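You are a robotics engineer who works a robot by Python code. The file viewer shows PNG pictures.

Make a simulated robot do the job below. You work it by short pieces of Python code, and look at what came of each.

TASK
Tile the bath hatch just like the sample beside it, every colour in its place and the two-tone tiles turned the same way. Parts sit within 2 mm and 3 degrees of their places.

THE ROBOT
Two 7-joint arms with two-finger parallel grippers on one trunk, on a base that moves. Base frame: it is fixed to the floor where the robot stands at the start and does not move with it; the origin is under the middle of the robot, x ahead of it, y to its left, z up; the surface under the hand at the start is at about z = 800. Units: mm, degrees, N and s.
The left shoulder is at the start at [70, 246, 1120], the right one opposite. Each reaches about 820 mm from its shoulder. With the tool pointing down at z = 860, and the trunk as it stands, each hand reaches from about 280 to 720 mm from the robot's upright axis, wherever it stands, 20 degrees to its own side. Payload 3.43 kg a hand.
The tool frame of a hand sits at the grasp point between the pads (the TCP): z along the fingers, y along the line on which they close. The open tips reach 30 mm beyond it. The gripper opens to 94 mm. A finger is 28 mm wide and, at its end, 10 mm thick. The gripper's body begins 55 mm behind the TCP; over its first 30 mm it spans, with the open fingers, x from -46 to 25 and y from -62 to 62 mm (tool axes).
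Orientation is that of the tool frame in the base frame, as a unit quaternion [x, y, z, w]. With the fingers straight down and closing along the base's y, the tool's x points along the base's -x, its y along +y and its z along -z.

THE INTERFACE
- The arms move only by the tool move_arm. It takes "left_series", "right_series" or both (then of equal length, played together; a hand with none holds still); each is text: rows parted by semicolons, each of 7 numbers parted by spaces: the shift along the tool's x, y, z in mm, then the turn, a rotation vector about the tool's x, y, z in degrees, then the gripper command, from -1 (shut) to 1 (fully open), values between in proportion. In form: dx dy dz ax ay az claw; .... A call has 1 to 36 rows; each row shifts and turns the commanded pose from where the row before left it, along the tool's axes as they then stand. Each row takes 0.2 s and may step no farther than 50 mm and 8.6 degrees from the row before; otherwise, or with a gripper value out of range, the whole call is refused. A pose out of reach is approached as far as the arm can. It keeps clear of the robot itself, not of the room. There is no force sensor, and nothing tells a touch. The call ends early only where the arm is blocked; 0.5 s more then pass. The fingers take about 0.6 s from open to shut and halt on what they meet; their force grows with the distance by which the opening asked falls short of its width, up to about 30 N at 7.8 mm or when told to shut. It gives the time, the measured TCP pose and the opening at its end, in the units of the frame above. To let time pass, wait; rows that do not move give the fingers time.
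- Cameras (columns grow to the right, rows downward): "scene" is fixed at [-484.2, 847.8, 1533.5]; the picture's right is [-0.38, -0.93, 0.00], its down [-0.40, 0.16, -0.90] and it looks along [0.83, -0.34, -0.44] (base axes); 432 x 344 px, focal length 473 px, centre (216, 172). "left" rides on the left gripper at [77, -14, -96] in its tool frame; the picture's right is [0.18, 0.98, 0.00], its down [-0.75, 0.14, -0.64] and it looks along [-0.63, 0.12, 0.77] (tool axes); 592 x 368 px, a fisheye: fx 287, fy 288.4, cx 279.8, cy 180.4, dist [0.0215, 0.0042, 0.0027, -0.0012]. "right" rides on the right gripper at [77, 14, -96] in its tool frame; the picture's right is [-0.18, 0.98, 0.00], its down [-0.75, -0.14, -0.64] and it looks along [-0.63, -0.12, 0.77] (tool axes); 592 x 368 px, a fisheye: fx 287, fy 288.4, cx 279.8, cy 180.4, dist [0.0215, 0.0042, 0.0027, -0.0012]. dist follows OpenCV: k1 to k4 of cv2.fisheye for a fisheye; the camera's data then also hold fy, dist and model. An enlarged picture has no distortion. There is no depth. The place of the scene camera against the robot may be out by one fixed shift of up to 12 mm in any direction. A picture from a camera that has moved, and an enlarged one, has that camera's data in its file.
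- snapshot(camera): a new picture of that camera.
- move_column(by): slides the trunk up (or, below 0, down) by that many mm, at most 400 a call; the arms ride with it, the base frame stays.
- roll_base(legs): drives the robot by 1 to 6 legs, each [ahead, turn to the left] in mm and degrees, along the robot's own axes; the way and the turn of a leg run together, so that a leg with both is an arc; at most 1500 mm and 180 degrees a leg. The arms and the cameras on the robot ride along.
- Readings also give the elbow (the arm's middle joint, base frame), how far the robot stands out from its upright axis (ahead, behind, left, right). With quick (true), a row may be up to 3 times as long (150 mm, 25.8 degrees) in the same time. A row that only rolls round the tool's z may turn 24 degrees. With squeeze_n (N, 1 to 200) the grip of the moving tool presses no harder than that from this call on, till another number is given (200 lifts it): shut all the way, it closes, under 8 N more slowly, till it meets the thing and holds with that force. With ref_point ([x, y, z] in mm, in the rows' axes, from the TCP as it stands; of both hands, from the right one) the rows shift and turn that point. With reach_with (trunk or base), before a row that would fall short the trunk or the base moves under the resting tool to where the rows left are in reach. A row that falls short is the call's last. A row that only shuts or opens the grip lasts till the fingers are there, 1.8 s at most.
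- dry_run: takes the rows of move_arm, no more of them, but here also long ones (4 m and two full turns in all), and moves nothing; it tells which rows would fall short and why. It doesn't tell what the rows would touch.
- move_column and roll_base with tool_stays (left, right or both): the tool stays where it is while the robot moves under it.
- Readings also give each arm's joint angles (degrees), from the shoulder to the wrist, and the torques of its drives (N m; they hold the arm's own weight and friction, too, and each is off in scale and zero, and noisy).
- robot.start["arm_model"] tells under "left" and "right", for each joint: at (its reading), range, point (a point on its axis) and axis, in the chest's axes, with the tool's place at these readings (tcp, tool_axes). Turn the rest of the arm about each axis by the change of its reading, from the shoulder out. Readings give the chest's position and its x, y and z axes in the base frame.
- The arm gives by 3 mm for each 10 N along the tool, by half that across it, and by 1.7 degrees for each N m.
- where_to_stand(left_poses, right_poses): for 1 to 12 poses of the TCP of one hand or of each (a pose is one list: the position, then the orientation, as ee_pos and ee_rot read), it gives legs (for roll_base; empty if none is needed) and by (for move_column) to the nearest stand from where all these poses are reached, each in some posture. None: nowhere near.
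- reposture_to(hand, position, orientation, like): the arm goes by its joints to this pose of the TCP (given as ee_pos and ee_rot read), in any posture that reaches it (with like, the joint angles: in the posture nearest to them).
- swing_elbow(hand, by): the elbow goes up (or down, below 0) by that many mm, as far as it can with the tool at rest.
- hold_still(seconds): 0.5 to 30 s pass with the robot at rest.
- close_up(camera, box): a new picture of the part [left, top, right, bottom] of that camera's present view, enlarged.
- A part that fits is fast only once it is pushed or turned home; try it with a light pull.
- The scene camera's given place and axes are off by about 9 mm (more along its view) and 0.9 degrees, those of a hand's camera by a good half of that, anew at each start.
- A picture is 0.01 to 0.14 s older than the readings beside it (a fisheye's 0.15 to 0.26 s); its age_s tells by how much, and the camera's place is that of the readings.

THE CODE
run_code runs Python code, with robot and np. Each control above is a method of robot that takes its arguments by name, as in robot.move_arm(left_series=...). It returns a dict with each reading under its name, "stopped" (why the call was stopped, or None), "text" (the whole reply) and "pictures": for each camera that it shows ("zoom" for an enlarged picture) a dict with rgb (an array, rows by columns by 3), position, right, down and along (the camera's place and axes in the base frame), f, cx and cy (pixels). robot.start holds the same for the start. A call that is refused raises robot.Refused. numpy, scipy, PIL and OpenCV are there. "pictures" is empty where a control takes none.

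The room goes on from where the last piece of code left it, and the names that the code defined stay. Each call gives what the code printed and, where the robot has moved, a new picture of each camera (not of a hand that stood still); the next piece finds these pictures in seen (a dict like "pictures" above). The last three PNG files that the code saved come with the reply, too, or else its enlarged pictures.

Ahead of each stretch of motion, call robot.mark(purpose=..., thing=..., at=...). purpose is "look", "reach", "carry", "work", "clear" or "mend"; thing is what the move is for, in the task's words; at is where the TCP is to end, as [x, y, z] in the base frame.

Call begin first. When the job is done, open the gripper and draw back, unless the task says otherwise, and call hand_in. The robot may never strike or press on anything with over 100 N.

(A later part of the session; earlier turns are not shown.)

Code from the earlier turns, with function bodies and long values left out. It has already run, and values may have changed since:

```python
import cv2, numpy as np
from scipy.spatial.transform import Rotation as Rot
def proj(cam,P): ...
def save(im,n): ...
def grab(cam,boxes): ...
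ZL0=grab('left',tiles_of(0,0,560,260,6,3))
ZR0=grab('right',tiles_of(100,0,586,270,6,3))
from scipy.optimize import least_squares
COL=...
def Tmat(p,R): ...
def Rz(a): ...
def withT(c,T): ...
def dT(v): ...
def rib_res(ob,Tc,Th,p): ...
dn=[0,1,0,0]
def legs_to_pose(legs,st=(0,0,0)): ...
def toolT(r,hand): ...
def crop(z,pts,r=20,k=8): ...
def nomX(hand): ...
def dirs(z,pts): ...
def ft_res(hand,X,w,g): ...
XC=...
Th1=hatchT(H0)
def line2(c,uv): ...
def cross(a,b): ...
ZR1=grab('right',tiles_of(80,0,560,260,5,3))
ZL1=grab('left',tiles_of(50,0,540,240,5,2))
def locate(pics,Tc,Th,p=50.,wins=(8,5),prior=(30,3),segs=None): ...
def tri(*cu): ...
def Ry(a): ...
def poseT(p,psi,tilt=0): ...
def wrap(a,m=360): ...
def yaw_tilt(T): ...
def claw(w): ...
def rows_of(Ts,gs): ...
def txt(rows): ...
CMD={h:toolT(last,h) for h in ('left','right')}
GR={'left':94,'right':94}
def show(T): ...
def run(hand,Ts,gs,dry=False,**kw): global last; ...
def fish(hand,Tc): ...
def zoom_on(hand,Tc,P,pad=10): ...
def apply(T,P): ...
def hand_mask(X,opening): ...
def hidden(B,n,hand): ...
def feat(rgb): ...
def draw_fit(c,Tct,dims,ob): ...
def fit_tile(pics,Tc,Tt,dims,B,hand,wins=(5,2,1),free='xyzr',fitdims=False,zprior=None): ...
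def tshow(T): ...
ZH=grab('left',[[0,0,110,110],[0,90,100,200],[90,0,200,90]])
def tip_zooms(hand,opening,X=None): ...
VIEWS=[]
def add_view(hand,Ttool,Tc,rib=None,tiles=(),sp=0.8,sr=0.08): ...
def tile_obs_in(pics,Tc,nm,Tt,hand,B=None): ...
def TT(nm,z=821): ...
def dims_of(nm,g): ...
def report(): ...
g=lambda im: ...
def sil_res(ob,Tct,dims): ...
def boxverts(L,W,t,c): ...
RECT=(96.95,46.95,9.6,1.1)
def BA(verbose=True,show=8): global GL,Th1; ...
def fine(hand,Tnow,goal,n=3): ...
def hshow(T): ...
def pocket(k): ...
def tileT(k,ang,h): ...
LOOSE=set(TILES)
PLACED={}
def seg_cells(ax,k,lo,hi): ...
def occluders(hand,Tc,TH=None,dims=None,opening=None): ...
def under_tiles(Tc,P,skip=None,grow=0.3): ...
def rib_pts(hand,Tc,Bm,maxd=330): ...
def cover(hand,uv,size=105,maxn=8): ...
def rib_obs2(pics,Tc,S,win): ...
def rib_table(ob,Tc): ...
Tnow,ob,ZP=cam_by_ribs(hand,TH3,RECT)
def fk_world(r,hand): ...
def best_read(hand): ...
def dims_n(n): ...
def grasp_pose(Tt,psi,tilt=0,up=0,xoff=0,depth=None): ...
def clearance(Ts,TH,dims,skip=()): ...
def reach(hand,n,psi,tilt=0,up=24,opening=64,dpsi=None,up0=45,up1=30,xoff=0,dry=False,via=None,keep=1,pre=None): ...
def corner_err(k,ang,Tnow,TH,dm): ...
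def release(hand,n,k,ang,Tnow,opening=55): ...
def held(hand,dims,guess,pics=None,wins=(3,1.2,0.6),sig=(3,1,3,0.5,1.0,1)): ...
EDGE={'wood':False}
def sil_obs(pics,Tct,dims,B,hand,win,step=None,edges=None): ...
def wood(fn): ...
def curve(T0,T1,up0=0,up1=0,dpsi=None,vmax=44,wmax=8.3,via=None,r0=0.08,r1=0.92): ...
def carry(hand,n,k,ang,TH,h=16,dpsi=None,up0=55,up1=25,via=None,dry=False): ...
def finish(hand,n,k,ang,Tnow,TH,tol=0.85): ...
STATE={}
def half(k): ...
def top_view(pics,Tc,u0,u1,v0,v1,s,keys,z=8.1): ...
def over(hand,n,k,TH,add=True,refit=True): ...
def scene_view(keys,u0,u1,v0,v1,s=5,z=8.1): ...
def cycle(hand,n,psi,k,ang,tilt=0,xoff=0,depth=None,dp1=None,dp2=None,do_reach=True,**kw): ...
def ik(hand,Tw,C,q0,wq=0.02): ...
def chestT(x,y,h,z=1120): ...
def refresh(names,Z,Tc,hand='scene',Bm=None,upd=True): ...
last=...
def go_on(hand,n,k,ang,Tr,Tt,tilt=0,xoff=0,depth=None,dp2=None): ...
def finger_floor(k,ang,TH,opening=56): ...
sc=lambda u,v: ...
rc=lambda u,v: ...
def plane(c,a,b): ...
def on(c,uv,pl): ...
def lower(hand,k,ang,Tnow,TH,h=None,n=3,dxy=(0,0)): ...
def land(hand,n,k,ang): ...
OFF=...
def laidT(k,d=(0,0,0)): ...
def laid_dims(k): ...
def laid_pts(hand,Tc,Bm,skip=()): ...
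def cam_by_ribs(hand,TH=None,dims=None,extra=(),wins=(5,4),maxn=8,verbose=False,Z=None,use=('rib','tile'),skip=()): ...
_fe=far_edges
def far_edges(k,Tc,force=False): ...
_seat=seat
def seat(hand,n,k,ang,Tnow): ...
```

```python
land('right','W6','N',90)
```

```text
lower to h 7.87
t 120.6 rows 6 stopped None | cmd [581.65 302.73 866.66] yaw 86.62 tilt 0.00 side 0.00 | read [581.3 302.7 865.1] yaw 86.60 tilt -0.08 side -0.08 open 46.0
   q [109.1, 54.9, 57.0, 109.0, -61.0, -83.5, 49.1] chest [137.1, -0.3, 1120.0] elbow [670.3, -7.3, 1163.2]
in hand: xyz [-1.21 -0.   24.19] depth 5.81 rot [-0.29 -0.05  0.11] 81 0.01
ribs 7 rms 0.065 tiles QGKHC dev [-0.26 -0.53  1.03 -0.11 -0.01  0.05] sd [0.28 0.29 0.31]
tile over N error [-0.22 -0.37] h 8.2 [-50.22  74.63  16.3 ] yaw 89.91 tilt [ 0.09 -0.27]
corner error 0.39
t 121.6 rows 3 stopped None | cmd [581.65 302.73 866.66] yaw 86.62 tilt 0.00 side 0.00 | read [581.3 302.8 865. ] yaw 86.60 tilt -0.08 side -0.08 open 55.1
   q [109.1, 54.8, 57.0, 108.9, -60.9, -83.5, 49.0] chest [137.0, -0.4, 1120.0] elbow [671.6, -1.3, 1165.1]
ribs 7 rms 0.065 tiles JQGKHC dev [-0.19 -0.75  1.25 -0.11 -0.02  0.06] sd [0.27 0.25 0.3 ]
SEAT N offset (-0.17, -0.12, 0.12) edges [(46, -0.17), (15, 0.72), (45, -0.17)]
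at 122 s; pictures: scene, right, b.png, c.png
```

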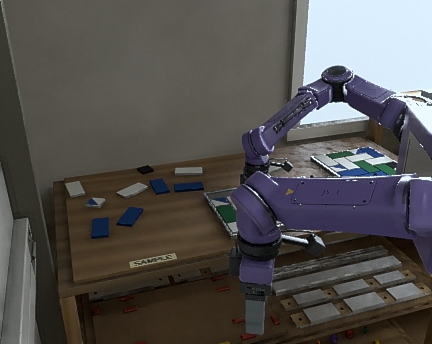

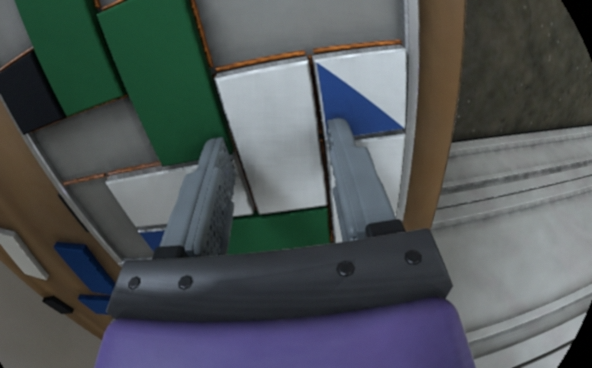

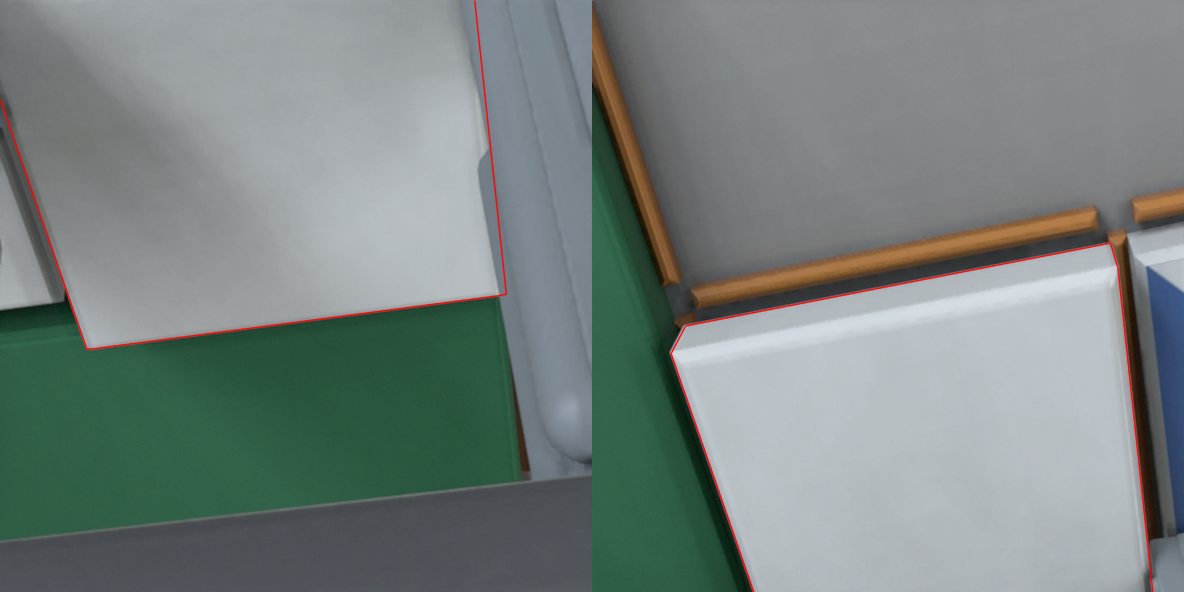

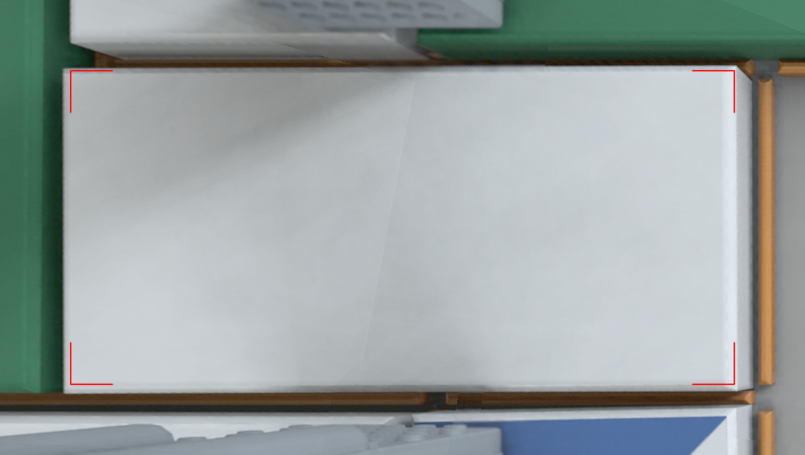

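```python
OFF['N']=(-0.1,0.8,0.15)
def _seat(hand,n,k,ang,Tnow):
    dm=dims_n(n);M=np.linalg.inv(Th1)@Tnow@STATE['TH'];e=M[:2,3]-pocket(k)[0]
    OFF[k]=(float(np.clip(e[0],-1,1))*0.5,float(np.clip(e[1],-1,1))*0.5,0.)
    PLACED[k]=dict(src=n);G=np.linalg.inv(Tnow)@tileT(k,ang,0);V=boxverts(*dm);X=XC[hand]
    tp=[zoom_on(hand,X,apply(G,V[V[:,0]>0]),16),zoom_on(hand,X,apply(G,V[V[:,0]<0]),16),zoom_on(hand,X,apply(G,V),22)]
    Tn,ob,Z=cam_by_ribs(hand,None,None,tp,skip=(k,));Tv=Tn@X;Bm=occluders(hand,Tv);d=np.zeros(3)
    for tw in (1.09,1.05,0.7):
        o=sil_obs(tp,np.linalg.inv(Tv)@laidT(k,d),dm,Bm,hand,tw,step=2,edges=far_edges(k,Tv))
        d=least_squares(lambda d:np.r_[np.arctan(sil_res(o,np.linalg.inv(Tv)@laidT(k,d),dm)/1.0)*1.0/(0.25*np.sqrt(len(o)/8)),d/1.0],d).x
    res=sil_res(o,np.linalg.inv(Tv)@laidT(k,d),dm);OFF[k]=tuple(np.round(np.array(OFF[k])+d,2).tolist())
    print('SEAT',k,'offset',OFF[k],'edges',[(int((o[:,2]==e).sum()),round(float(np.median(res[o[:,2]==e])),2)) for e in np.unique(o[:,2])])
    uv,_=pocket(k);hu,hv=half(k);s=7 if max(hu,hv)>30 else 8
    im=top_view(Z,Tv,uv[0]-hu-9,uv[0]+hu+9,uv[1]-hv-9,uv[1]+hv+9,s,[k])
    save(im if im.shape[0]<=im.shape[1] else np.ascontiguousarray(np.rot90(im)),'c.png');return True
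DEPTH=3.6
cycle('right','W7',100.5,'D',90,up0=40,up1=30)
```

```text
reach W7 15 rows, clearance (16.7, 'hatch')
t 124.7 rows 15 stopped None | cmd [872.5 100.  870.4] yaw 100.50 tilt 0.00 side 0.00 | read [870.7  97.8 868.6] yaw 100.39 tilt -0.07 side 0.09 open 64.2
   q [117.0, 87.0, 51.7, 81.9, -58.6, -94.5, -16.4] chest [137.1, -0.6, 1120.4] elbow [658.6, -155.6, 1123.1]
tile W7 [870.3  100.48 819.89] yaw 100.60 tilt [0. 0.] moved [-2.2  0.5 -0.1] edges [46, 21, 21, 46] rms 0.057
t 126.6 rows 7 stopped None | cmd [872.29 102.99 847.86] yaw 100.70 tilt 0.03 side -0.04 | read [870.4 101.4 845.4] yaw 100.87 tilt -0.09 side -0.07 open 46.2
   q [114.5, 85.1, 49.7, 80.6, -59.1, -89.0, -19.1] chest [137.0, -0.6, 1120.4] elbow [661.8, -148.0, 1121.2]
in hand: xyz [ 0.16 -0.04 25.84] depth 4.16 rot [ 0.02 -0.18 -0.22] 82 0.011
carry W7 to D 10 rows, clearance (6.0, 'hatch') top 893
t 128.7 rows 10 stopped None | cmd [723.37 145.76 873.94] yaw 86.95 tilt 0.00 side 0.00 | read [721.1 144.4 872.1] yaw 87.00 tilt 0.00 side 0.00 open 46.2
   q [119.8, 93.1, 51.6, 113.5, -64.3, -99.4, 26.1] chest [137.2, -0.5, 1120.4] elbow [651.0, -180.5, 1105.7]
in hand: xyz [ 0.14 -0.06 25.85] depth 4.15 rot [ 0.04 -0.26 -0.2 ] 77 0.015
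ribs 65 rms 0.034 tiles KHCE dev [-0.08 -0.98  0.08 -0.01 -0.02  0.01] sd [0.13 0.13 0.24]
tile over D error [-1.27 -1.97] h 14.64 [ 98.73 -76.97  22.74] yaw 90.09 tilt [0.23 0.06]
at 129 s; pictures: scene, right, a.png, b.png
```

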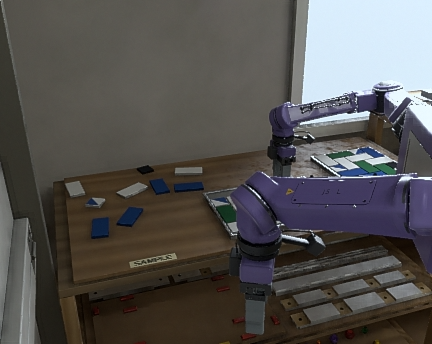

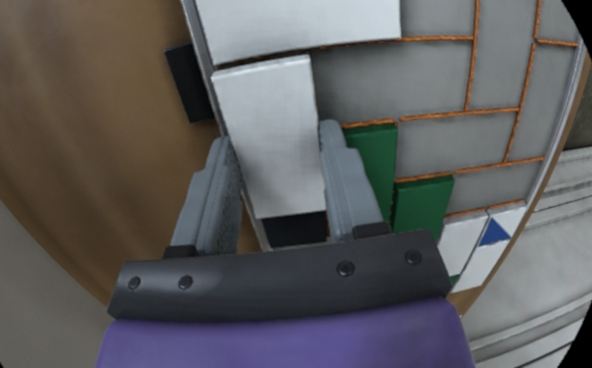

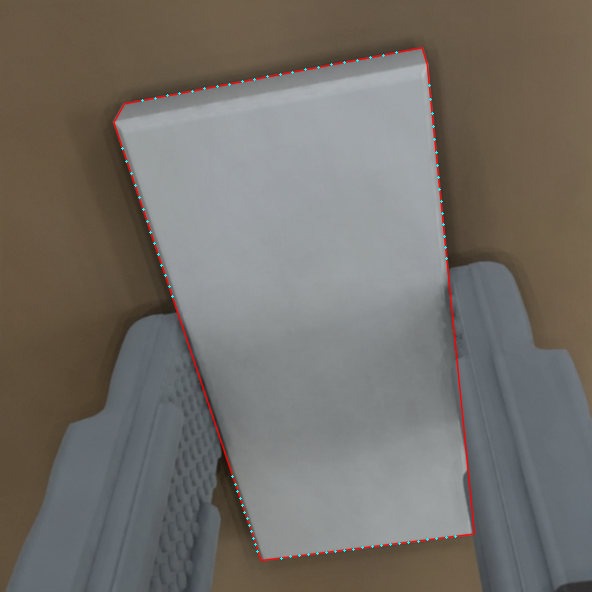

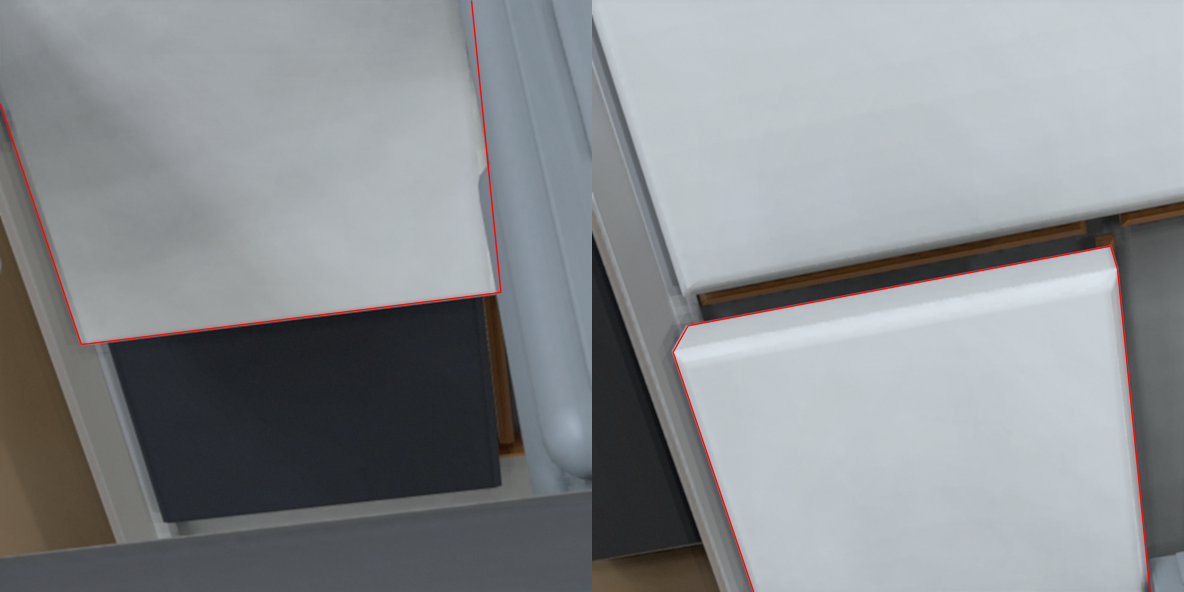

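```python
land('right','W7','D',90)
```

```text
lower to h 6.12
t 130.0 rows 6 stopped None | cmd [724.46 147.24 865.42] yaw 86.88 tilt 0.00 side -0.00 | read [723.7 145.4 864.4] yaw 87.00 tilt 0.08 side 0.08 open 46.2
   q [119.2, 92.2, 50.6, 112.5, -65.4, -97.1, 25.0] chest [137.2, -0.5, 1120.4] elbow [653.0, -176.7, 1109.5]
in hand: xyz [ 0.13 -0.05 25.83] depth 4.17 rot [ 0.03 -0.23 -0.21] 82 0.015
ribs 61 rms 0.054 tiles KHCE dev [-0.8  -0.12  0.55  0.   -0.01 -0.02] sd [0.13 0.14 0.24]
tile over D error [0.33 0.27] h 6.06 [100.33 -74.73  14.16] yaw 90.09 tilt [0.26 0.07]
corner error 0.4
t 131.0 rows 3 stopped None | cmd [724.46 147.24 865.42] yaw 86.88 tilt 0.00 side -0.00 | read [723.7 145.4 864.3] yaw 87.00 tilt 0.08 side 0.08 open 55.4
   q [119.2, 92.1, 50.6, 112.5, -65.4, -97.0, 25.0] chest [137.1, -0.5, 1120.4] elbow [653.2, -176.0, 1110.7]
ribs 61 rms 0.05 tiles KHCE dev [-0.43 -0.35  0.64  0.02  0.01 -0.01] sd [0.13 0.14 0.23]
SEAT D offset (0.21, 0.36, 0.28) edges [(42, -0.25), (20, 0.01), (44, -0.19)]
at 131 s; pictures: scene, right, b.png, c.png
```

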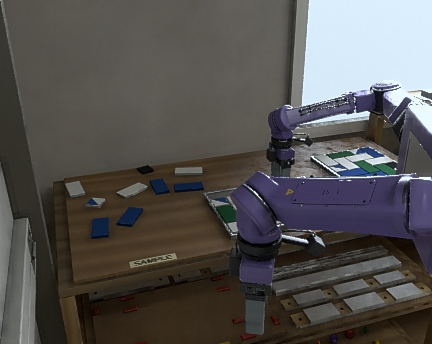

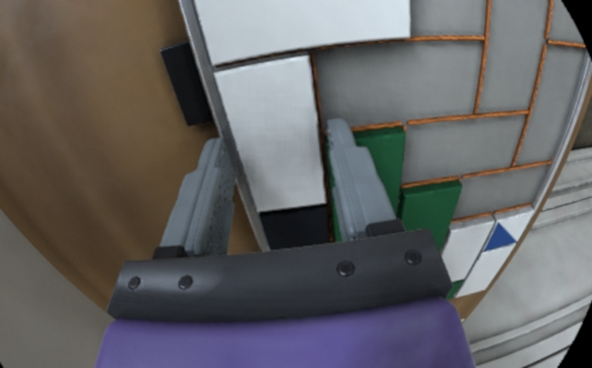

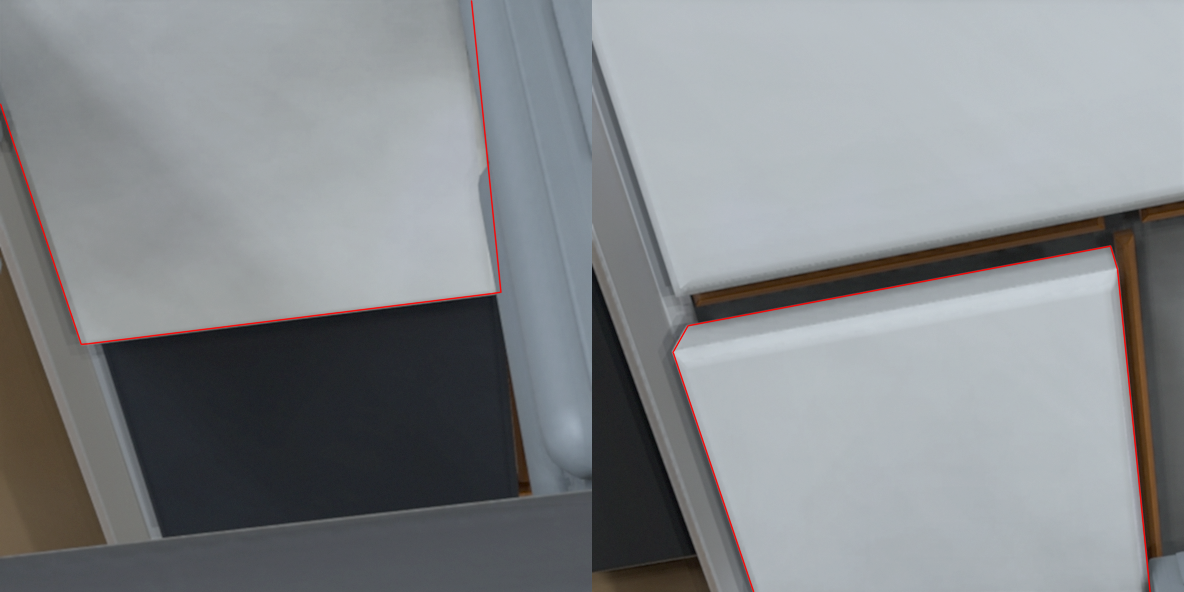

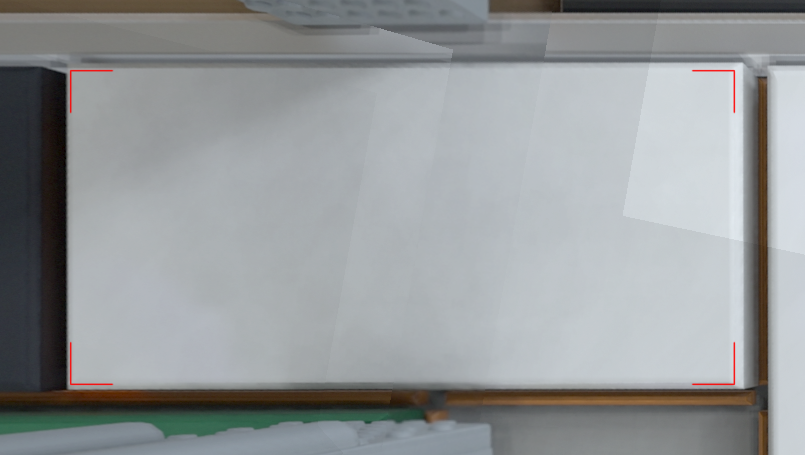

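```python
CR=Tmat(last['chest position'],np.array(last['chest axes']).T)
p=CR[:3,:3]@np.array([430,-240,0])+[CR[0,3],CR[1,3],1110]
Ts=curve(CMD['right'],poseT(p,70),110,-40);print(p.round(),run('right',Ts,64,dry=True),clearance(Ts[1:],None,None))
robot.mark(purpose='clear',thing='white tile',at=[round(float(v)) for v in p])
r=run('right',Ts,[55]+[64]*(len(Ts)-2))
print('elbow in base axes',apply(np.linalg.inv(CR),r['right_elbow']).round(),r['stands out'])
```

```text
[ 553.  262. 1110.] every row is in reach (17.2, 'hatch')
t 133.7 rows 11 stopped None | cmd [ 553.46  262.49 1109.96] yaw 70.00 tilt 0.00 side 0.00 | read [ 551.1  262.5 1109.8] yaw 69.89 tilt -0.09 side 0.07 open 63.6
   q [135.5, 58.4, 68.4, 111.8, -20.0, -122.0, 84.6] chest [137.5, 0.2, 1119.5] elbow [650.8, -53.3, 1234.4]
elbow in base axes [ 199. -476.  114.] [514.0, 272.0, 555.0, 552.0]
at 134 s; pictures: scene, right
```

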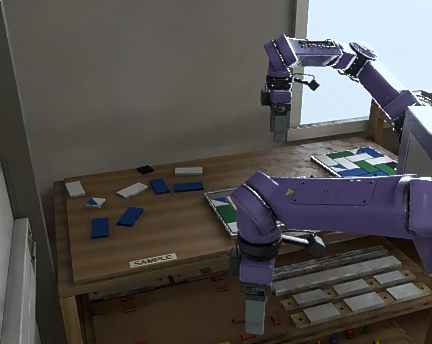

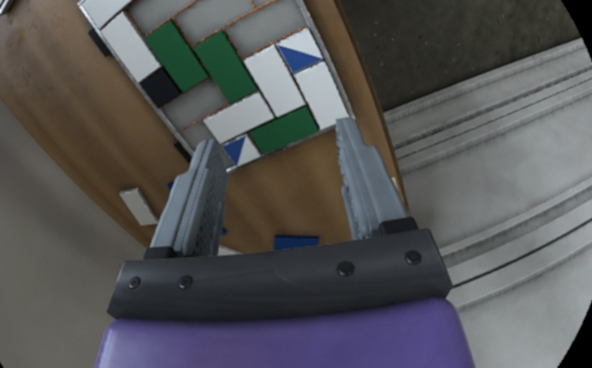

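```python
def probe(x,y,h,rad=440):
    R=Rz(h);q=list((Rot.from_matrix(R)*Rot.from_quat(dn)).as_quat());out={}
    for hand,s in (('left',1),('right',-1)):
        out[hand+'_poses']=[[float(v) for v in R@np.array([70+rad*np.cos(np.radians(a_)),s*(246+rad*np.sin(np.radians(a_))),0])+np.array([x,y,930.])]+[float(v) for v in q] for a_ in (0,60,110)]
    r=robot.where_to_stand(**out);return None if r['legs'] is None else legs_to_pose(r['legs'],(137.5,0.2,61.5))
for c in [(50,-500,61.5),(-200,-450,61.5),(-400,-100,61.5),(-400,300,61.5),(50,-600,1.5)]: print(c,probe(*c))
```

```text
(50, -500, 61.5) [  90.4 -400.9   61.5]
(-200, -450, 61.5) [-143.4 -359.3   61.5]
(-400, -100, 61.5) [-335.1  -84.8   61.5]
(-400, 300, 61.5) [-389.8  286.5   61.5]
(50, -600, 1.5) [  84.7 -568.6    1.5]
at 134 s; pictures: scene
```

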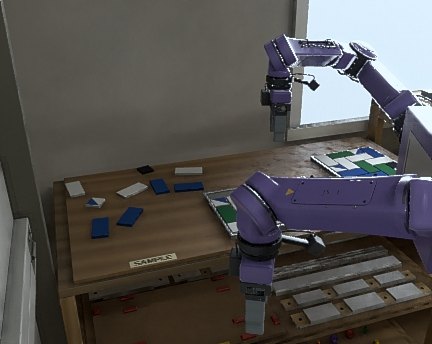

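```python
legs=[[-22,-119],[-180,-35]];print(legs_to_pose(legs,(137.5,0.2,61.5)))
robot.mark(purpose='reach',thing='blue tile',at=[848,421,846])
r=robot.roll_base(legs=legs);last=r
def base_now(r): a=np.array(r['chest axes']);return (r['chest position'][0],r['chest position'][1],float(np.degrees(np.arctan2(a[0][1],a[0][0]))))
print(r['stopped'],r['robot x, y, heading'],base_now(r),r['chest axes'],r['left_ee_pos'],r['right_ee_pos'])
```

```text
[ 73.4 170.7 -92.5]
None [74.5, 175.9, -93.9] (76.6, 174.9, -94.07132957392335) [[-0.071, -0.9975, -0.0005], [0.9975, -0.071, -0.0004], [0.0003, -0.0006, 1.0]] [377.0, -300.4, 1001.3] [-194.1, -235.1, 1109.1]
at 141 s; pictures: scene, right, left
```

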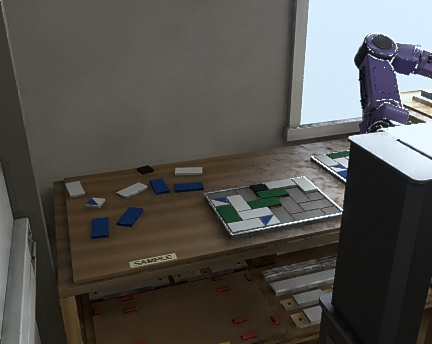

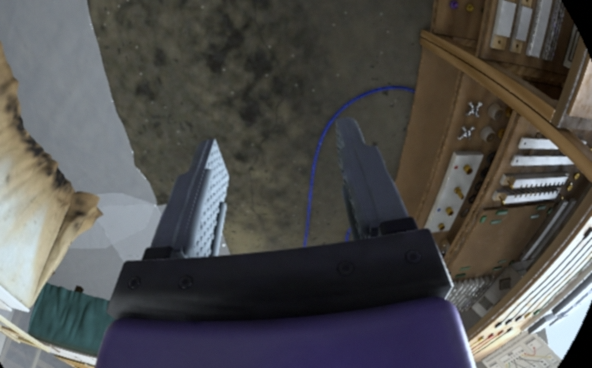

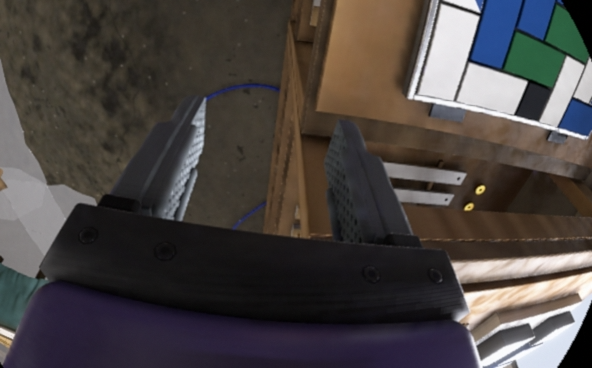

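```python
im,Zs_=scene_view(list(PLACED),-140,140,-190,190,3.2);save(im,'a.png')
st=base_now(last)
def path_of(legs,st):
    out=[]
    for a,t in legs:
        for s in np.linspace(0,1,15): out.append(legs_to_pose([[a*s,t*s]],st))
        st=tuple(out[-1])
    return np.array(out)
for t1 in (-8,-10,-12,-14):
    r_=least_squares(lambda x:(path_of([[x[0],t1],[x[1],-60-st[2]-t1]],st)[-1,:2]-[157,490]),[-400,100],diff_step=0.02)
    legs=[[round(r_.x[0]),t1],[round(r_.x[1]),round(-60-st[2]-t1,1)]];P=path_of(legs,st);lim=142.5+0.05*P[:,1]-20*(abs(P[:,2]+93)<30)
    print(legs,P[-1],'max y',P[:,1].max(),'least margin',(lim-P[:,0]).min().round(1))
```

```text
[[-439, -8], [124, 42.1]] [157.1 489.4 -60. ] max y 609.2 least margin -1.2
[[-421, -10], [104, 44.1]] [156.9 489.6 -60. ] max y 590.1 least margin -6.1
[[-404, -12], [84, 46.1]] [157.  490.7 -60. ] max y 571.9 least margin -6.8
[[-386, -14], [65, 48.1]] [157. 490. -60.] max y 552.8 least margin -7.6
at 141 s; pictures: a.png
```

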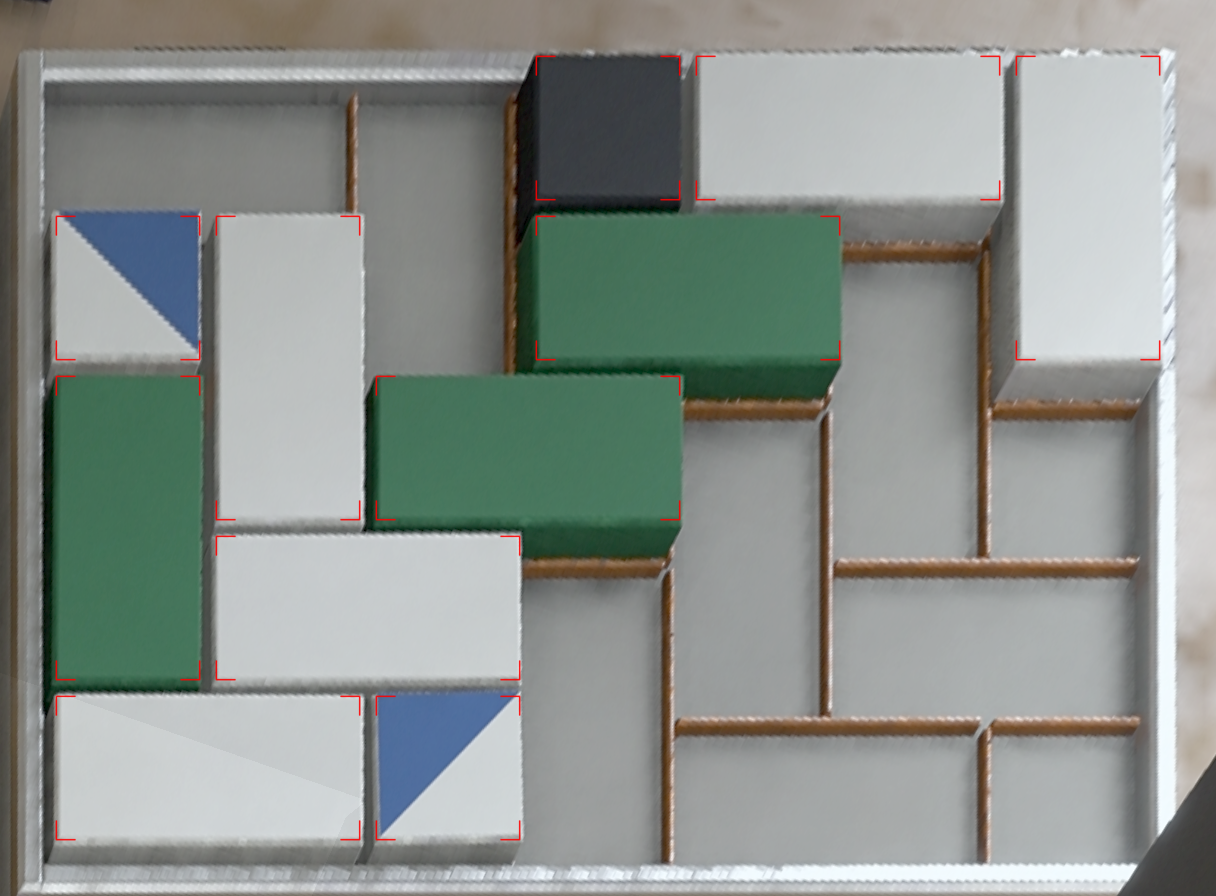

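```python
r=robot.roll_base(legs=[[-425,-9]]);last=r;st=base_now(r);print(r['stopped'],st)
best=None
for a in range(60,170,2):
    for t0 in (0,):
        P=path_of([[a,-60-st[2]]],st);lim=142.5+0.05*P[:,1]-20*np.clip((33-abs(P[:,2]+93))/20,0,1);m=(lim-P[:,0]).min()
        c=abs(P[-1,1]-490)*0.3+abs(P[-1,0]-157)+10*max(0,6-m)
        if best is None or c<best[0]: best=(c,a,P[-1],m)
print(best)
```

```text
None (138.6, 593.7, -103.062042254436)
(np.float64(3.0800000000000125), 108, array([154.1, 489.4, -60. ]), np.float64(12.824999999999989))
at 144 s; pictures: scene, right, left
```

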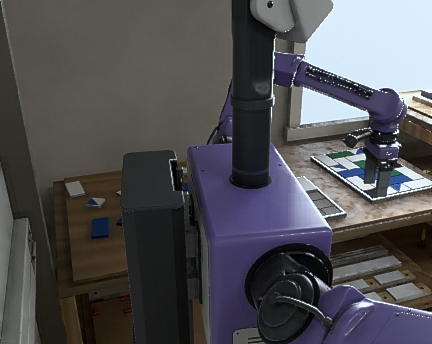

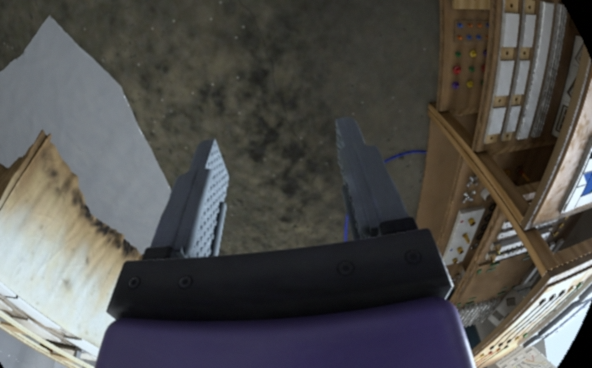

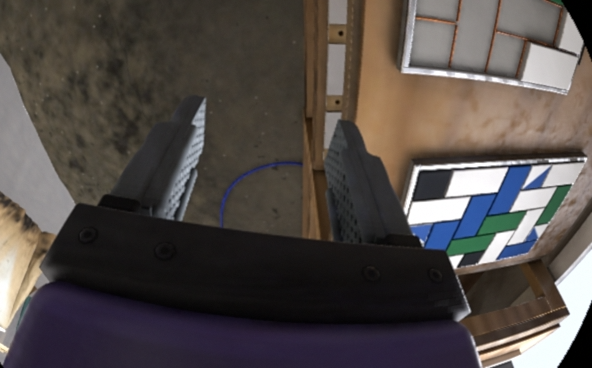

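```python
r=robot.roll_base(legs=[[108,42.5]]);last=r;st=base_now(r);print(r['stopped'],st);print(r['text'])
```

```text
None (153.7, 486.7, -61.47184734603916)
clock: 147.1
left_ee_pos: [663.2, 249.4, 1000.4]
left_ee_rot: [0.536, 0.844, -0.002, -0.002]
left_opening: 64.0
left_joint angles: [158.9, 53.9, 19.0, 111.8, -34.7, -86.6, 51.9]
left_joint torques: [5.98, -4.72, 7.61, -3.4, -0.04, -0.1, 0.02]
left_elbow: [647.6, 567.9, 1274.4]
right_ee_pos: [146.8, -2.4, 1107.9]
right_ee_rot: [0.446, 0.895, 0.001, -0.001]
right_opening: 63.6
right_joint angles: [135.8, 58.5, 68.1, 111.8, -20.0, -121.9, 84.3]
right_joint torques: [10.53, -3.89, 8.77, -2.63, -0.32, 0.02, 0.02]
right_elbow: [-174.2, 83.1, 1236.2]
trunk travel left (down, up): [-699.0, 141.0]
robot x, y, heading: [151.9, 485.9, -61.5]
stands out: [515.0, 272.0, 555.0, 552.0]
chest position: [153.7, 486.7, 1118.1]
chest axes: [[0.4776, -0.8786, -0.0005], [0.8786, 0.4776, -0.0004], [0.0006, -0.0002, 1.0]]
at 147 s; pictures: scene, right, left
```

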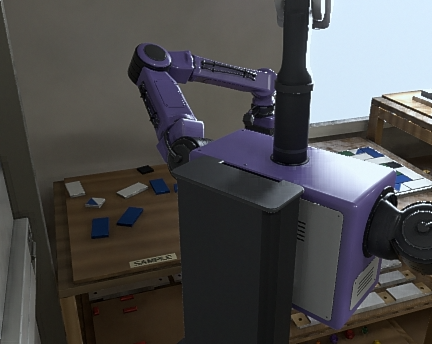

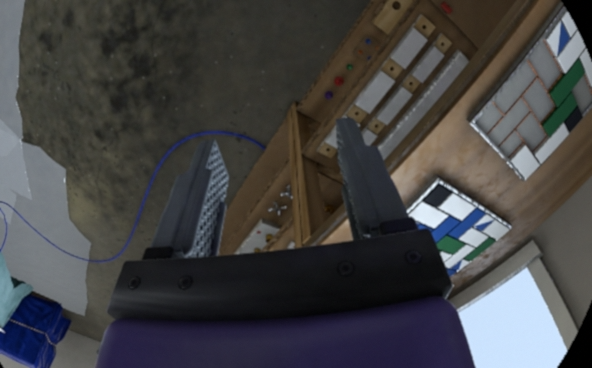

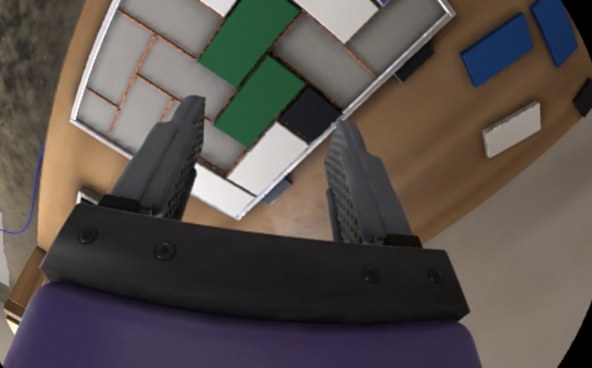

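```python
T=best_read('left');CMD['left']=poseT(T[:3,3],yaw_tilt(T)[0]);GR['left']=64
cycle('left','B4',-102.4,'A',-90,up0=-20,up1=55)
```

```text
Traceback (most recent call last):
  File "code54", line 3, in cycle
    if do_reach and not reach(hand,n,psi,tilt,dpsi=dp1,xoff=xoff,**kw): return False
                        ~~~~~^^^^^^^^^^^^^^^^^^^^^^^^^^^^^^^^^^^^^^^^^
  File "code44", line 6, in reach
    gs=[GR[hand]]*keep+[opening]*(len(Ts)-1-keep);cl=clearance(Ts[1:],None,None)
                                                     ~~~~~~~~~^^^^^^^^^^^^^^^^^^
  File "code42", line 5, in clearance
    def clearance(Ts,TH,dims,skip=()): return _cl(Ts,TH,dims or RECT,skip)
                                              ~~~^^^^^^^^^^^^^^^^^^^^^^^^^
  File "code33", line 18, in clearance
    if m.any(): best=min(best,(round(float((Q[m,2]-8.3).min()),1),'hatch'))
                     ~~~^^^^^^^^^^^^^^^^^^^^^^^^^^^^^^^^^^^^^^^^^^^^^^^^^^^
TypeError: '<' not supported between instances of 'str' and 'NoneType'
at 147 s; pictures: none, as the robot has not moved
```

```python
def clearance(Ts,TH,dims,skip=()):
    dims=dims or RECT
    V=np.array([[x*dims[0]/2,y*dims[1]/2,-dims[2]] for x in (-1,-.5,0,.5,1) for y in (-1,0,1)]);best=(999.,'');Hi=np.linalg.inv(Th1)
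    F=np.array([[x,y,30.] for x in (-14,14) for y in (-44,-24,24,44)])
    for a,b in zip(Ts[:-1],Ts[1:]):
        D=np.linalg.inv(a)@b;rv=Rot.from_matrix(D[:3,:3]).as_rotvec(degrees=True)
        for s in np.linspace(0,1,6):
            T=a@dT(np.r_[D[:3,3],rv]*s);P=apply(T,F) if TH is None else np.vstack([apply(T@TH,V),apply(T,F*[1,0.78,1])]);Q=apply(Hi,P)
            m=(abs(Q[:,0])<137)&(abs(Q[:,1])<187)
            if m.any(): best=min(best,(round(float((Q[m,2]-8.3).min()),1),'hatch'))
            m=(P[:,0]>515)&(P[:,0]<895)&(P[:,1]<-62)&(P[:,1]>-345)
            if m.any(): best=min(best,(round(float((P[m,2]-833).min()),1),'sample'))
            for n in LOOSE:
                if n in skip: continue
                Q=apply(np.linalg.inv(TT(n,820)),P);L=28 if n[0] in 'TK' else 53;m=(abs(Q[:,0])<L)&(abs(Q[:,1])<28)
                if m.any(): best=min(best,(round(float(Q[m,2].min()),1),n))
    return best
cycle('left','B4',-102.4,'A',-90,up0=-20,up1=55)
```

```text
reach B4 13 rows, clearance (20.4, 'B4')
t 149.9 rows 13 stopped None | cmd [848.  421.  870.4] yaw -102.40 tilt 0.00 side 0.00 | read [846.4 422.3 869.9] yaw -102.34 tilt 0.11 side -0.23 open 64.0
   q [150.7, 106.9, 32.8, 95.4, -66.1, -114.7, -6.8] chest [152.8, 488.5, 1117.6] elbow [645.6, 689.4, 1046.0]
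tile B4 [846.76 420.45 820.59] yaw -102.29 tilt [0. 0.] moved [-1.2 -0.6  0.6] edges [46, 21, 21, 46] rms 0.054
t 151.8 rows 7 stopped None | cmd [848.34 419.33 847.69] yaw -102.31 tilt -0.20 side 0.22 | read [846.9 418.6 847.9] yaw -102.50 tilt 0.04 side -0.32 open 46.1
   q [151.4, 106.1, 28.2, 93.9, -68.7, -109.2, -9.6] chest [152.8, 488.5, 1117.6] elbow [643.6, 686.7, 1046.8]
in hand: xyz [ 0.83  0.01 26.99] depth 3.01 rot [0.32 0.02 0.13] 90 0.072
carry B4 to A 10 rows, clearance (6.1, 'hatch') top 894
t 153.9 rows 10 stopped None | cmd [734.76 344.44 875.09] yaw -93.41 tilt 0.00 side 0.00 | read [734.8 345.7 876.1] yaw -93.32 tilt 0.00 side -0.16 open 46.1
   q [142.8, 95.7, 30.9, 114.3, -64.1, -104.1, 22.1] chest [152.9, 488.5, 1117.6] elbow [661.6, 671.8, 1091.2]
in hand: xyz [ 0.71  0.08 27.46] depth 2.54 rot [ 0.28 -0.33  0.05] 90 0.022
ribs 0 rms - tiles JQGKN dev [-0.24 -0.07  0.8  -0.04  0.01  0.02] sd [0.58 0.71 0.77]
tile over A error [-0.73  1.04] h 15.49 [ 99.27 126.04  23.59] yaw -89.96 tilt [-0.08  0.26]
at 154 s; pictures: scene, left, a.png, b.png
```

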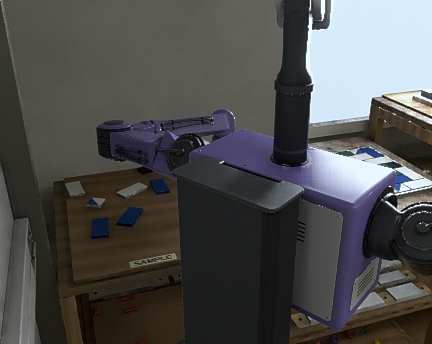

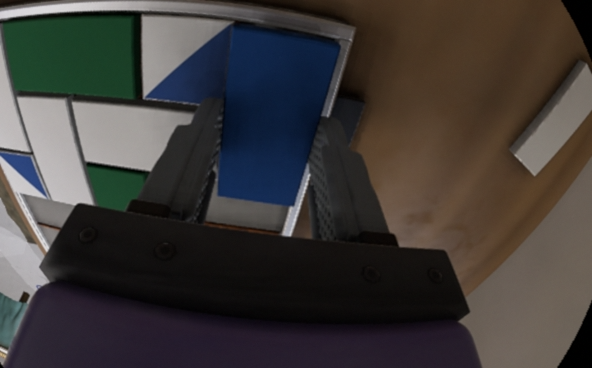

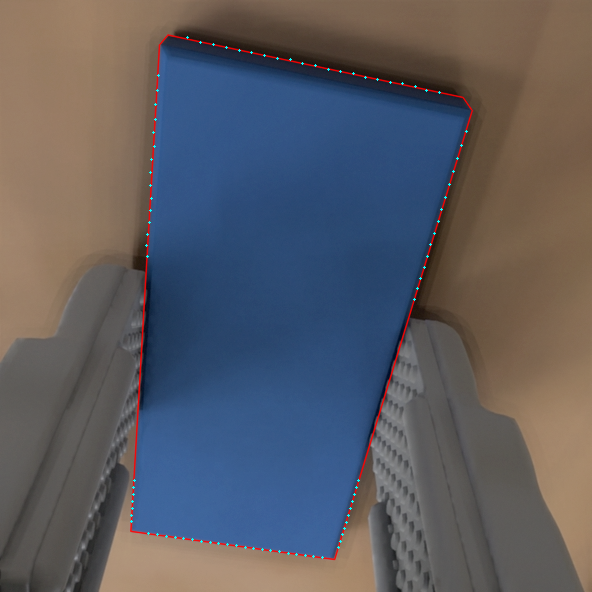

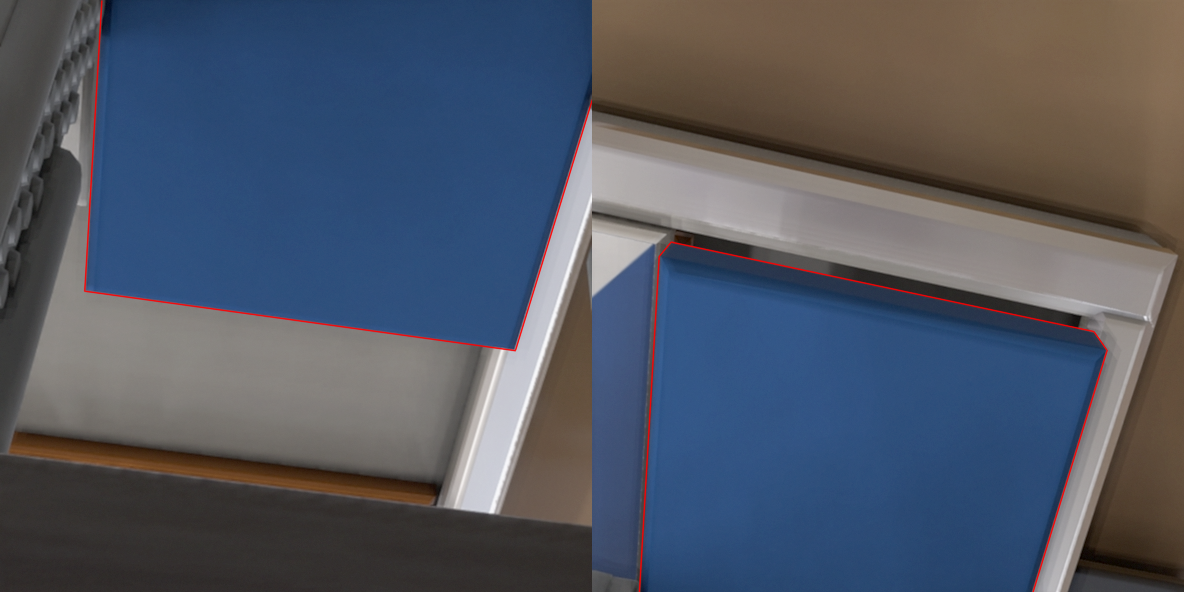

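```python
def rim_edges(Tc):
    o=apply(np.linalg.inv(Th1),Tc[:3,3]);t=[(132-o[0])/o[2],(182+o[1])/o[2],(132+o[0])/o[2],(182-o[1])/o[2]]
    return [i for i in range(4) if 0.03<t[i]<1.9]
RIM=dict(U=132.3,V=182.3,z=4.4,c=1.0)
def rim_model(R=None):
    R=R or RIM;return Th1@Tmat([0,0,R['z']],np.eye(3)),(2*R['U'],2*R['V'],18.,R['c'])
def rim_obs(Z,Tc,Bm,hand,win):
    T,d=rim_model();EDGE['wood']=True
    try: o=sil_obs(sorted(Z,key=lambda c:-c['f']),np.linalg.inv(Tc)@T,d,Bm,hand,win,step=4,edges=rim_edges(Tc))
    finally: EDGE['wood']=False
    return o
data=[]
for Z,v,op in ((ZL0,VIEWS[0],94),(ZR0,VIEWS[1],94),(ZL1,VIEWS[2],94),(ZR1,VIEWS[3],94),(ZH,VIEWS[4],66),(ZP,VIEWS[6],46)):
    Tq=v['Tc'];r_=least_squares(lambda x:np.r_[rib_res(v['rib'],Tq@dT(x),Th1,50.),x[:3]/5,x[3:]/0.5],np.zeros(6),loss='soft_l1',f_scale=0.15);Tq=Tq@dT(r_.x)
    o=rim_obs(Z,Tq,hand_mask(XC[v['hand']],op),v['hand'],1.5);data.append((o,Tq))
def f(x):
    T,d=rim_model(dict(U=x[0],V=x[0]+50,z=x[1],c=1.0));return np.concatenate([sil_res(o,np.linalg.inv(Tq)@T,d) for o,Tq in data if len(o)]+[[(x[1]-4.4)*2]])
r_=least_squares(f,[132.3,4.4],loss='cauchy',f_scale=0.2);print(r_.x)
RIM.update(U=r_.x[0],V=r_.x[0]+50,z=r_.x[1]);T,d=rim_model()
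for o,Tq in data:
    if len(o): res=sil_res(o,np.linalg.inv(Tq)@T,d);print([(int(e),int((o[:,2]==e).sum()),round(float(np.median(res[o[:,2]==e])),2),round(float(np.median(abs(res[o[:,2]==e]-np.median(res[o[:,2]==e])))),2)) for e in np.unique(o[:,2])])
```

```text
[131.76274304   4.34237168]
[(2, 65, -0.12, 0.08), (4, 45, 0.12, 0.03), (14, 46, 0.14, 0.04)]
[(0, 65, -0.05, 0.06), (6, 42, 0.17, 0.07)]
[(2, 56, -0.04, 0.08), (6, 48, -0.07, 0.04), (14, 41, 0.04, 0.03)]
[(0, 65, -0.2, 0.07), (6, 65, -0.09, 0.07), (10, 85, 0.19, 0.02)]
[(4, 21, 0.27, 0.22)]
at 154 s; pictures: none, as the robot has not moved
```

```python
def rim_pts(hand,Tc,Bm):
    T,d=rim_model();V=boxverts(*d)[2::4];out=[]
    for e in rim_edges(Tc):
        a,b=((0,1),(1,3),(3,2),(2,0))[e];out.append(apply(T,V[a]+(V[b]-V[a])*np.linspace(0.02,0.98,30)[:,None]))
    if not out: return np.zeros((0,3))
    P=np.vstack(out);Q=apply(np.linalg.inv(Tc),P);dd=np.linalg.norm(Q,axis=1);ok=(Q[:,2]>0.55*dd)&(dd<300);P=P[ok];Q=Q[ok]
    if not len(P): return P
    uv=proj(fish(hand,Tc),P);return P[~hidden(Bm,Q[:,:2]/Q[:,2:],hand)&(uv[:,0]>3)&(uv[:,0]<589)&(uv[:,1]>3)]
def cam_by_ribs(hand,TH=None,dims=None,extra=(),wins=(5,4),maxn=8,verbose=False,Z=None,use=('rib','tile','rim'),skip=()):
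    Tr=best_read(hand);X=XC[hand];Tc=Tr@X;Bm=occluders(hand,Tc,TH,dims);S,P=rib_pts(hand,Tc,Bm)
    if Z is None:
        PP_=np.vstack([apply(Th1,P).reshape(-1,3),laid_pts(hand,Tc,Bm,skip),rim_pts(hand,Tc,Bm)]);Z=grab(hand,cover(hand,proj(fish(hand,Tc),PP_),maxn=9))+list(extra)
    Zs=sorted(Z,key=lambda c:-c['f']);v=np.zeros(6);keys=[k for k in PLACED if k not in skip and 'tile' in use];dk=np.zeros((len(keys),3))
    ob=np.zeros((0,7));TO={};Trim,drim=rim_model();ro=np.zeros((0,5))
    for it,(win,tw,rw) in enumerate(((5,None if len(S)>25 and 'rib' in use else 2.0,2.5),(4,1.0,1.2),(4,0.7,0.8))):
        Tv=Tr@dT(v)@X
        if 'rib' in use and len(S): ob=rib_obs2(Z,Tv,S,win)
        if 'rim' in use: ro=rim_obs(Z,Tv,Bm,hand,rw);ro=ro[ro[:,4]<280]
        TO={}
        if tw:
            for i,k in enumerate(keys):
                if np.linalg.norm(laidT(k)[:3,3]-Tv[:3,3])>290: continue
                o=sil_obs(Zs,np.linalg.inv(Tv)@laidT(k,dk[i]),laid_dims(k),Bm,hand,tw,step=3,edges=far_edges(k,Tv))
                if len(o)>=4: TO[k]=o
        act=[i for i,k in enumerate(keys) if k in TO]
        def f(x):
            C=Tr@dT(x[:6])@X;Ci=np.linalg.inv(C);R=[x[:3]/1.5,x[3:6]/0.13]
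            if len(ob): R.append(np.tanh(rib_res(ob,C,Th1,50.)/1.5)*1.5/(0.1*np.sqrt(max(2,len(ob)/15))))
            if len(ro): sc_=rw*0.5;R.append(np.arctan(sil_res(ro,Ci@Trim,drim)/sc_)*sc_/(0.2*np.sqrt(max(1,len(ro)/3))))
            for j,i in enumerate(act):
                k=keys[i];d=x[6+3*j:9+3*j];o=TO[k];sc_=max(0.5,tw*0.6)
                R+=[np.arctan(sil_res(o,Ci@laidT(k,d),laid_dims(k))/sc_)*sc_/(0.25*np.sqrt(len(o)/3)),d/[0.35,0.35,0.3]]
            return np.concatenate(R)
        r_=least_squares(f,np.r_[v,dk[act].ravel()]);v=r_.x[:6];dk[act]=r_.x[6:].reshape(-1,3)
    Tv=Tr@dT(v)@X;C=np.linalg.inv(r_.jac.T@r_.jac);sd=np.sqrt(np.diag(C))[:6]
    edges=lambda o,res:[(int((o[:,2]==e).sum()),round(float(np.median(res[o[:,2]==e])),2)) for e in np.unique(o[:,2])]
    print('ribs',len(ob),'rms',rib_res(ob,Tv,Th1,50.).std().round(3) if len(ob) else '-','rim',edges(ro,sil_res(ro,np.linalg.inv(Tv)@Trim,drim)) if len(ro) else '-','tiles',''.join(TO),'dev',v.round(2),'sd',sd[:3].round(2))
    if verbose:
        for k,o in TO.items():
            i=keys.index(k);print('   ',k,dk[i].round(2),edges(o,sil_res(o,np.linalg.inv(Tv)@laidT(k,dk[i]),laid_dims(k))))
    STATE['Z']=Z;STATE['sd']=sd
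    return Tr@dT(v),ob,Z
TH=STATE['TH'];TH2,obt,res,tp=held('left',RECT,TH,wins=(0.6,0.45),sig=(1,0.3,1,0.2,0.6,0.2));print(hshow(TH2),res.std())
Tn,ob,Z=cam_by_ribs('left',TH2,RECT,tp,verbose=True);M=np.linalg.inv(Th1)@Tn@TH2;print(tshow(M));STATE.update(Tnow=Tn,TH=TH2)
save(top_view(Z,Tn@XC['left'],20,145,40,195,6,['F','G','J'],z=8.1),'a.png')
```

```text
in hand: xyz [ 0.72  0.08 27.46] depth 2.54 rot [ 0.28 -0.34  0.04] 0.021519680689623392
ribs 0 rms - rim [(20, 0.04), (10, -0.51)] tiles JQGKN dev [-0.39 -0.34  1.21  0.04 -0.02  0.03] sd [0.38 0.22 0.32]
    J [-0.09  0.14 -0.14] [(7, 0.13), (31, -0.04)]
    Q [-0.   -0.24  0.01] [(14, 0.06)]
    G [-0.03  0.12 -0.05] [(14, 0.01), (12, -0.06)]
    K [-0.17 -0.    0.04] [(11, 0.04)]
    N [-0.06 -0.    0.01] [(26, 0.02)]
[ 99.03 125.78  22.7 ] yaw -90.06 tilt [0.31 0.14]
at 154 s; pictures: a.png
```

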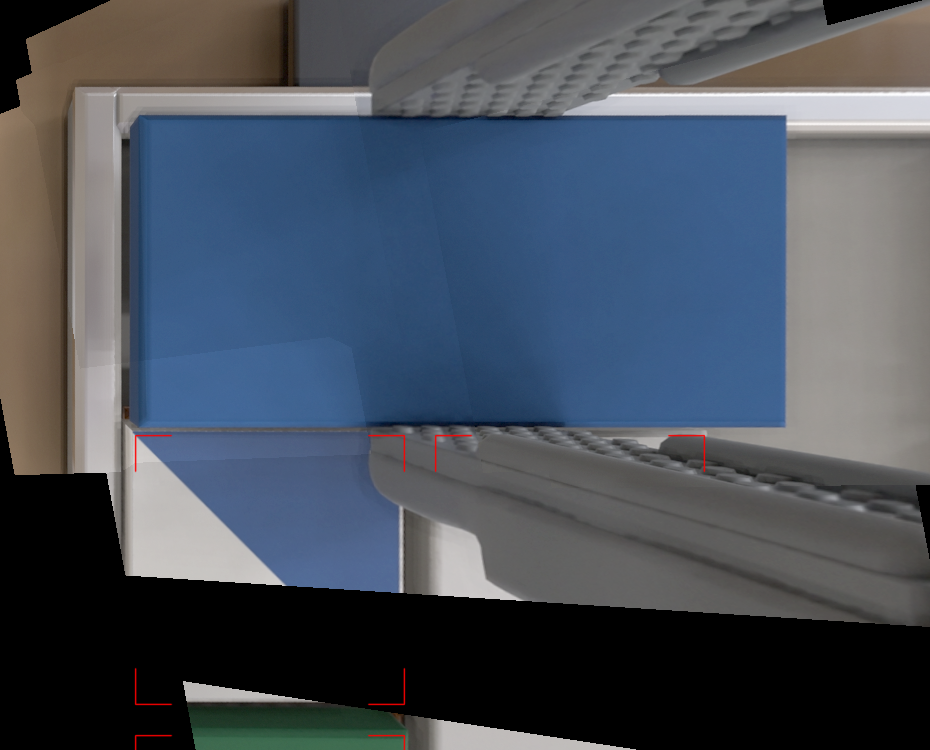

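```python
land('left','B4','A',-90)
```

```text
lower to h 4.4
t 155.2 rows 6 stopped None | cmd [735.34 343.94 864.88] yaw -93.37 tilt 0.00 side -0.00 | read [733.3 343.9 865.1] yaw -93.32 tilt -0.08 side -0.08 open 46.1
   q [142.2, 94.8, 29.4, 113.8, -65.6, -101.0, 20.8] chest [153.0, 488.4, 1117.6] elbow [662.1, 669.4, 1092.7]
in hand: xyz [ 1.33  0.07 27.23] depth 2.77 rot [ 0.22 -0.79  0.02] 89 0.064
ribs 0 rms - rim [(16, 0.01), (3, -0.61)] tiles JQGKN dev [ 0.29  0.42  1.19 -0.01  0.01  0.02] sd [0.39 0.2  0.31]
tile over A error [-0.84 -0.08] h 3.89 [ 99.16 124.92  11.99] yaw -90.07 tilt [0.27 0.19]
corner error 0.87
t 156.2 rows 3 stopped None | cmd [735.34 343.94 864.88] yaw -93.37 tilt 0.00 side -0.00 | read [733.4 343.9 865. ] yaw -93.32 tilt -0.08 side -0.08 open 55.2
   q [142.2, 94.7, 29.4, 113.7, -65.6, -100.9, 20.7] chest [152.8, 488.5, 1117.6] elbow [662.1, 669.4, 1092.7]
ribs 0 rms - rim [(21, 0.01), (3, -0.69)] tiles JQGKN dev [ 0.35  0.3   1.32 -0.01  0.01  0.01] sd [0.37 0.21 0.31]
SEAT A offset (0.07, 0.34, -0.03) edges [(46, -0.16), (21, -0.02), (45, -0.18)]
at 156 s; pictures: scene, left, b.png, c.png
```

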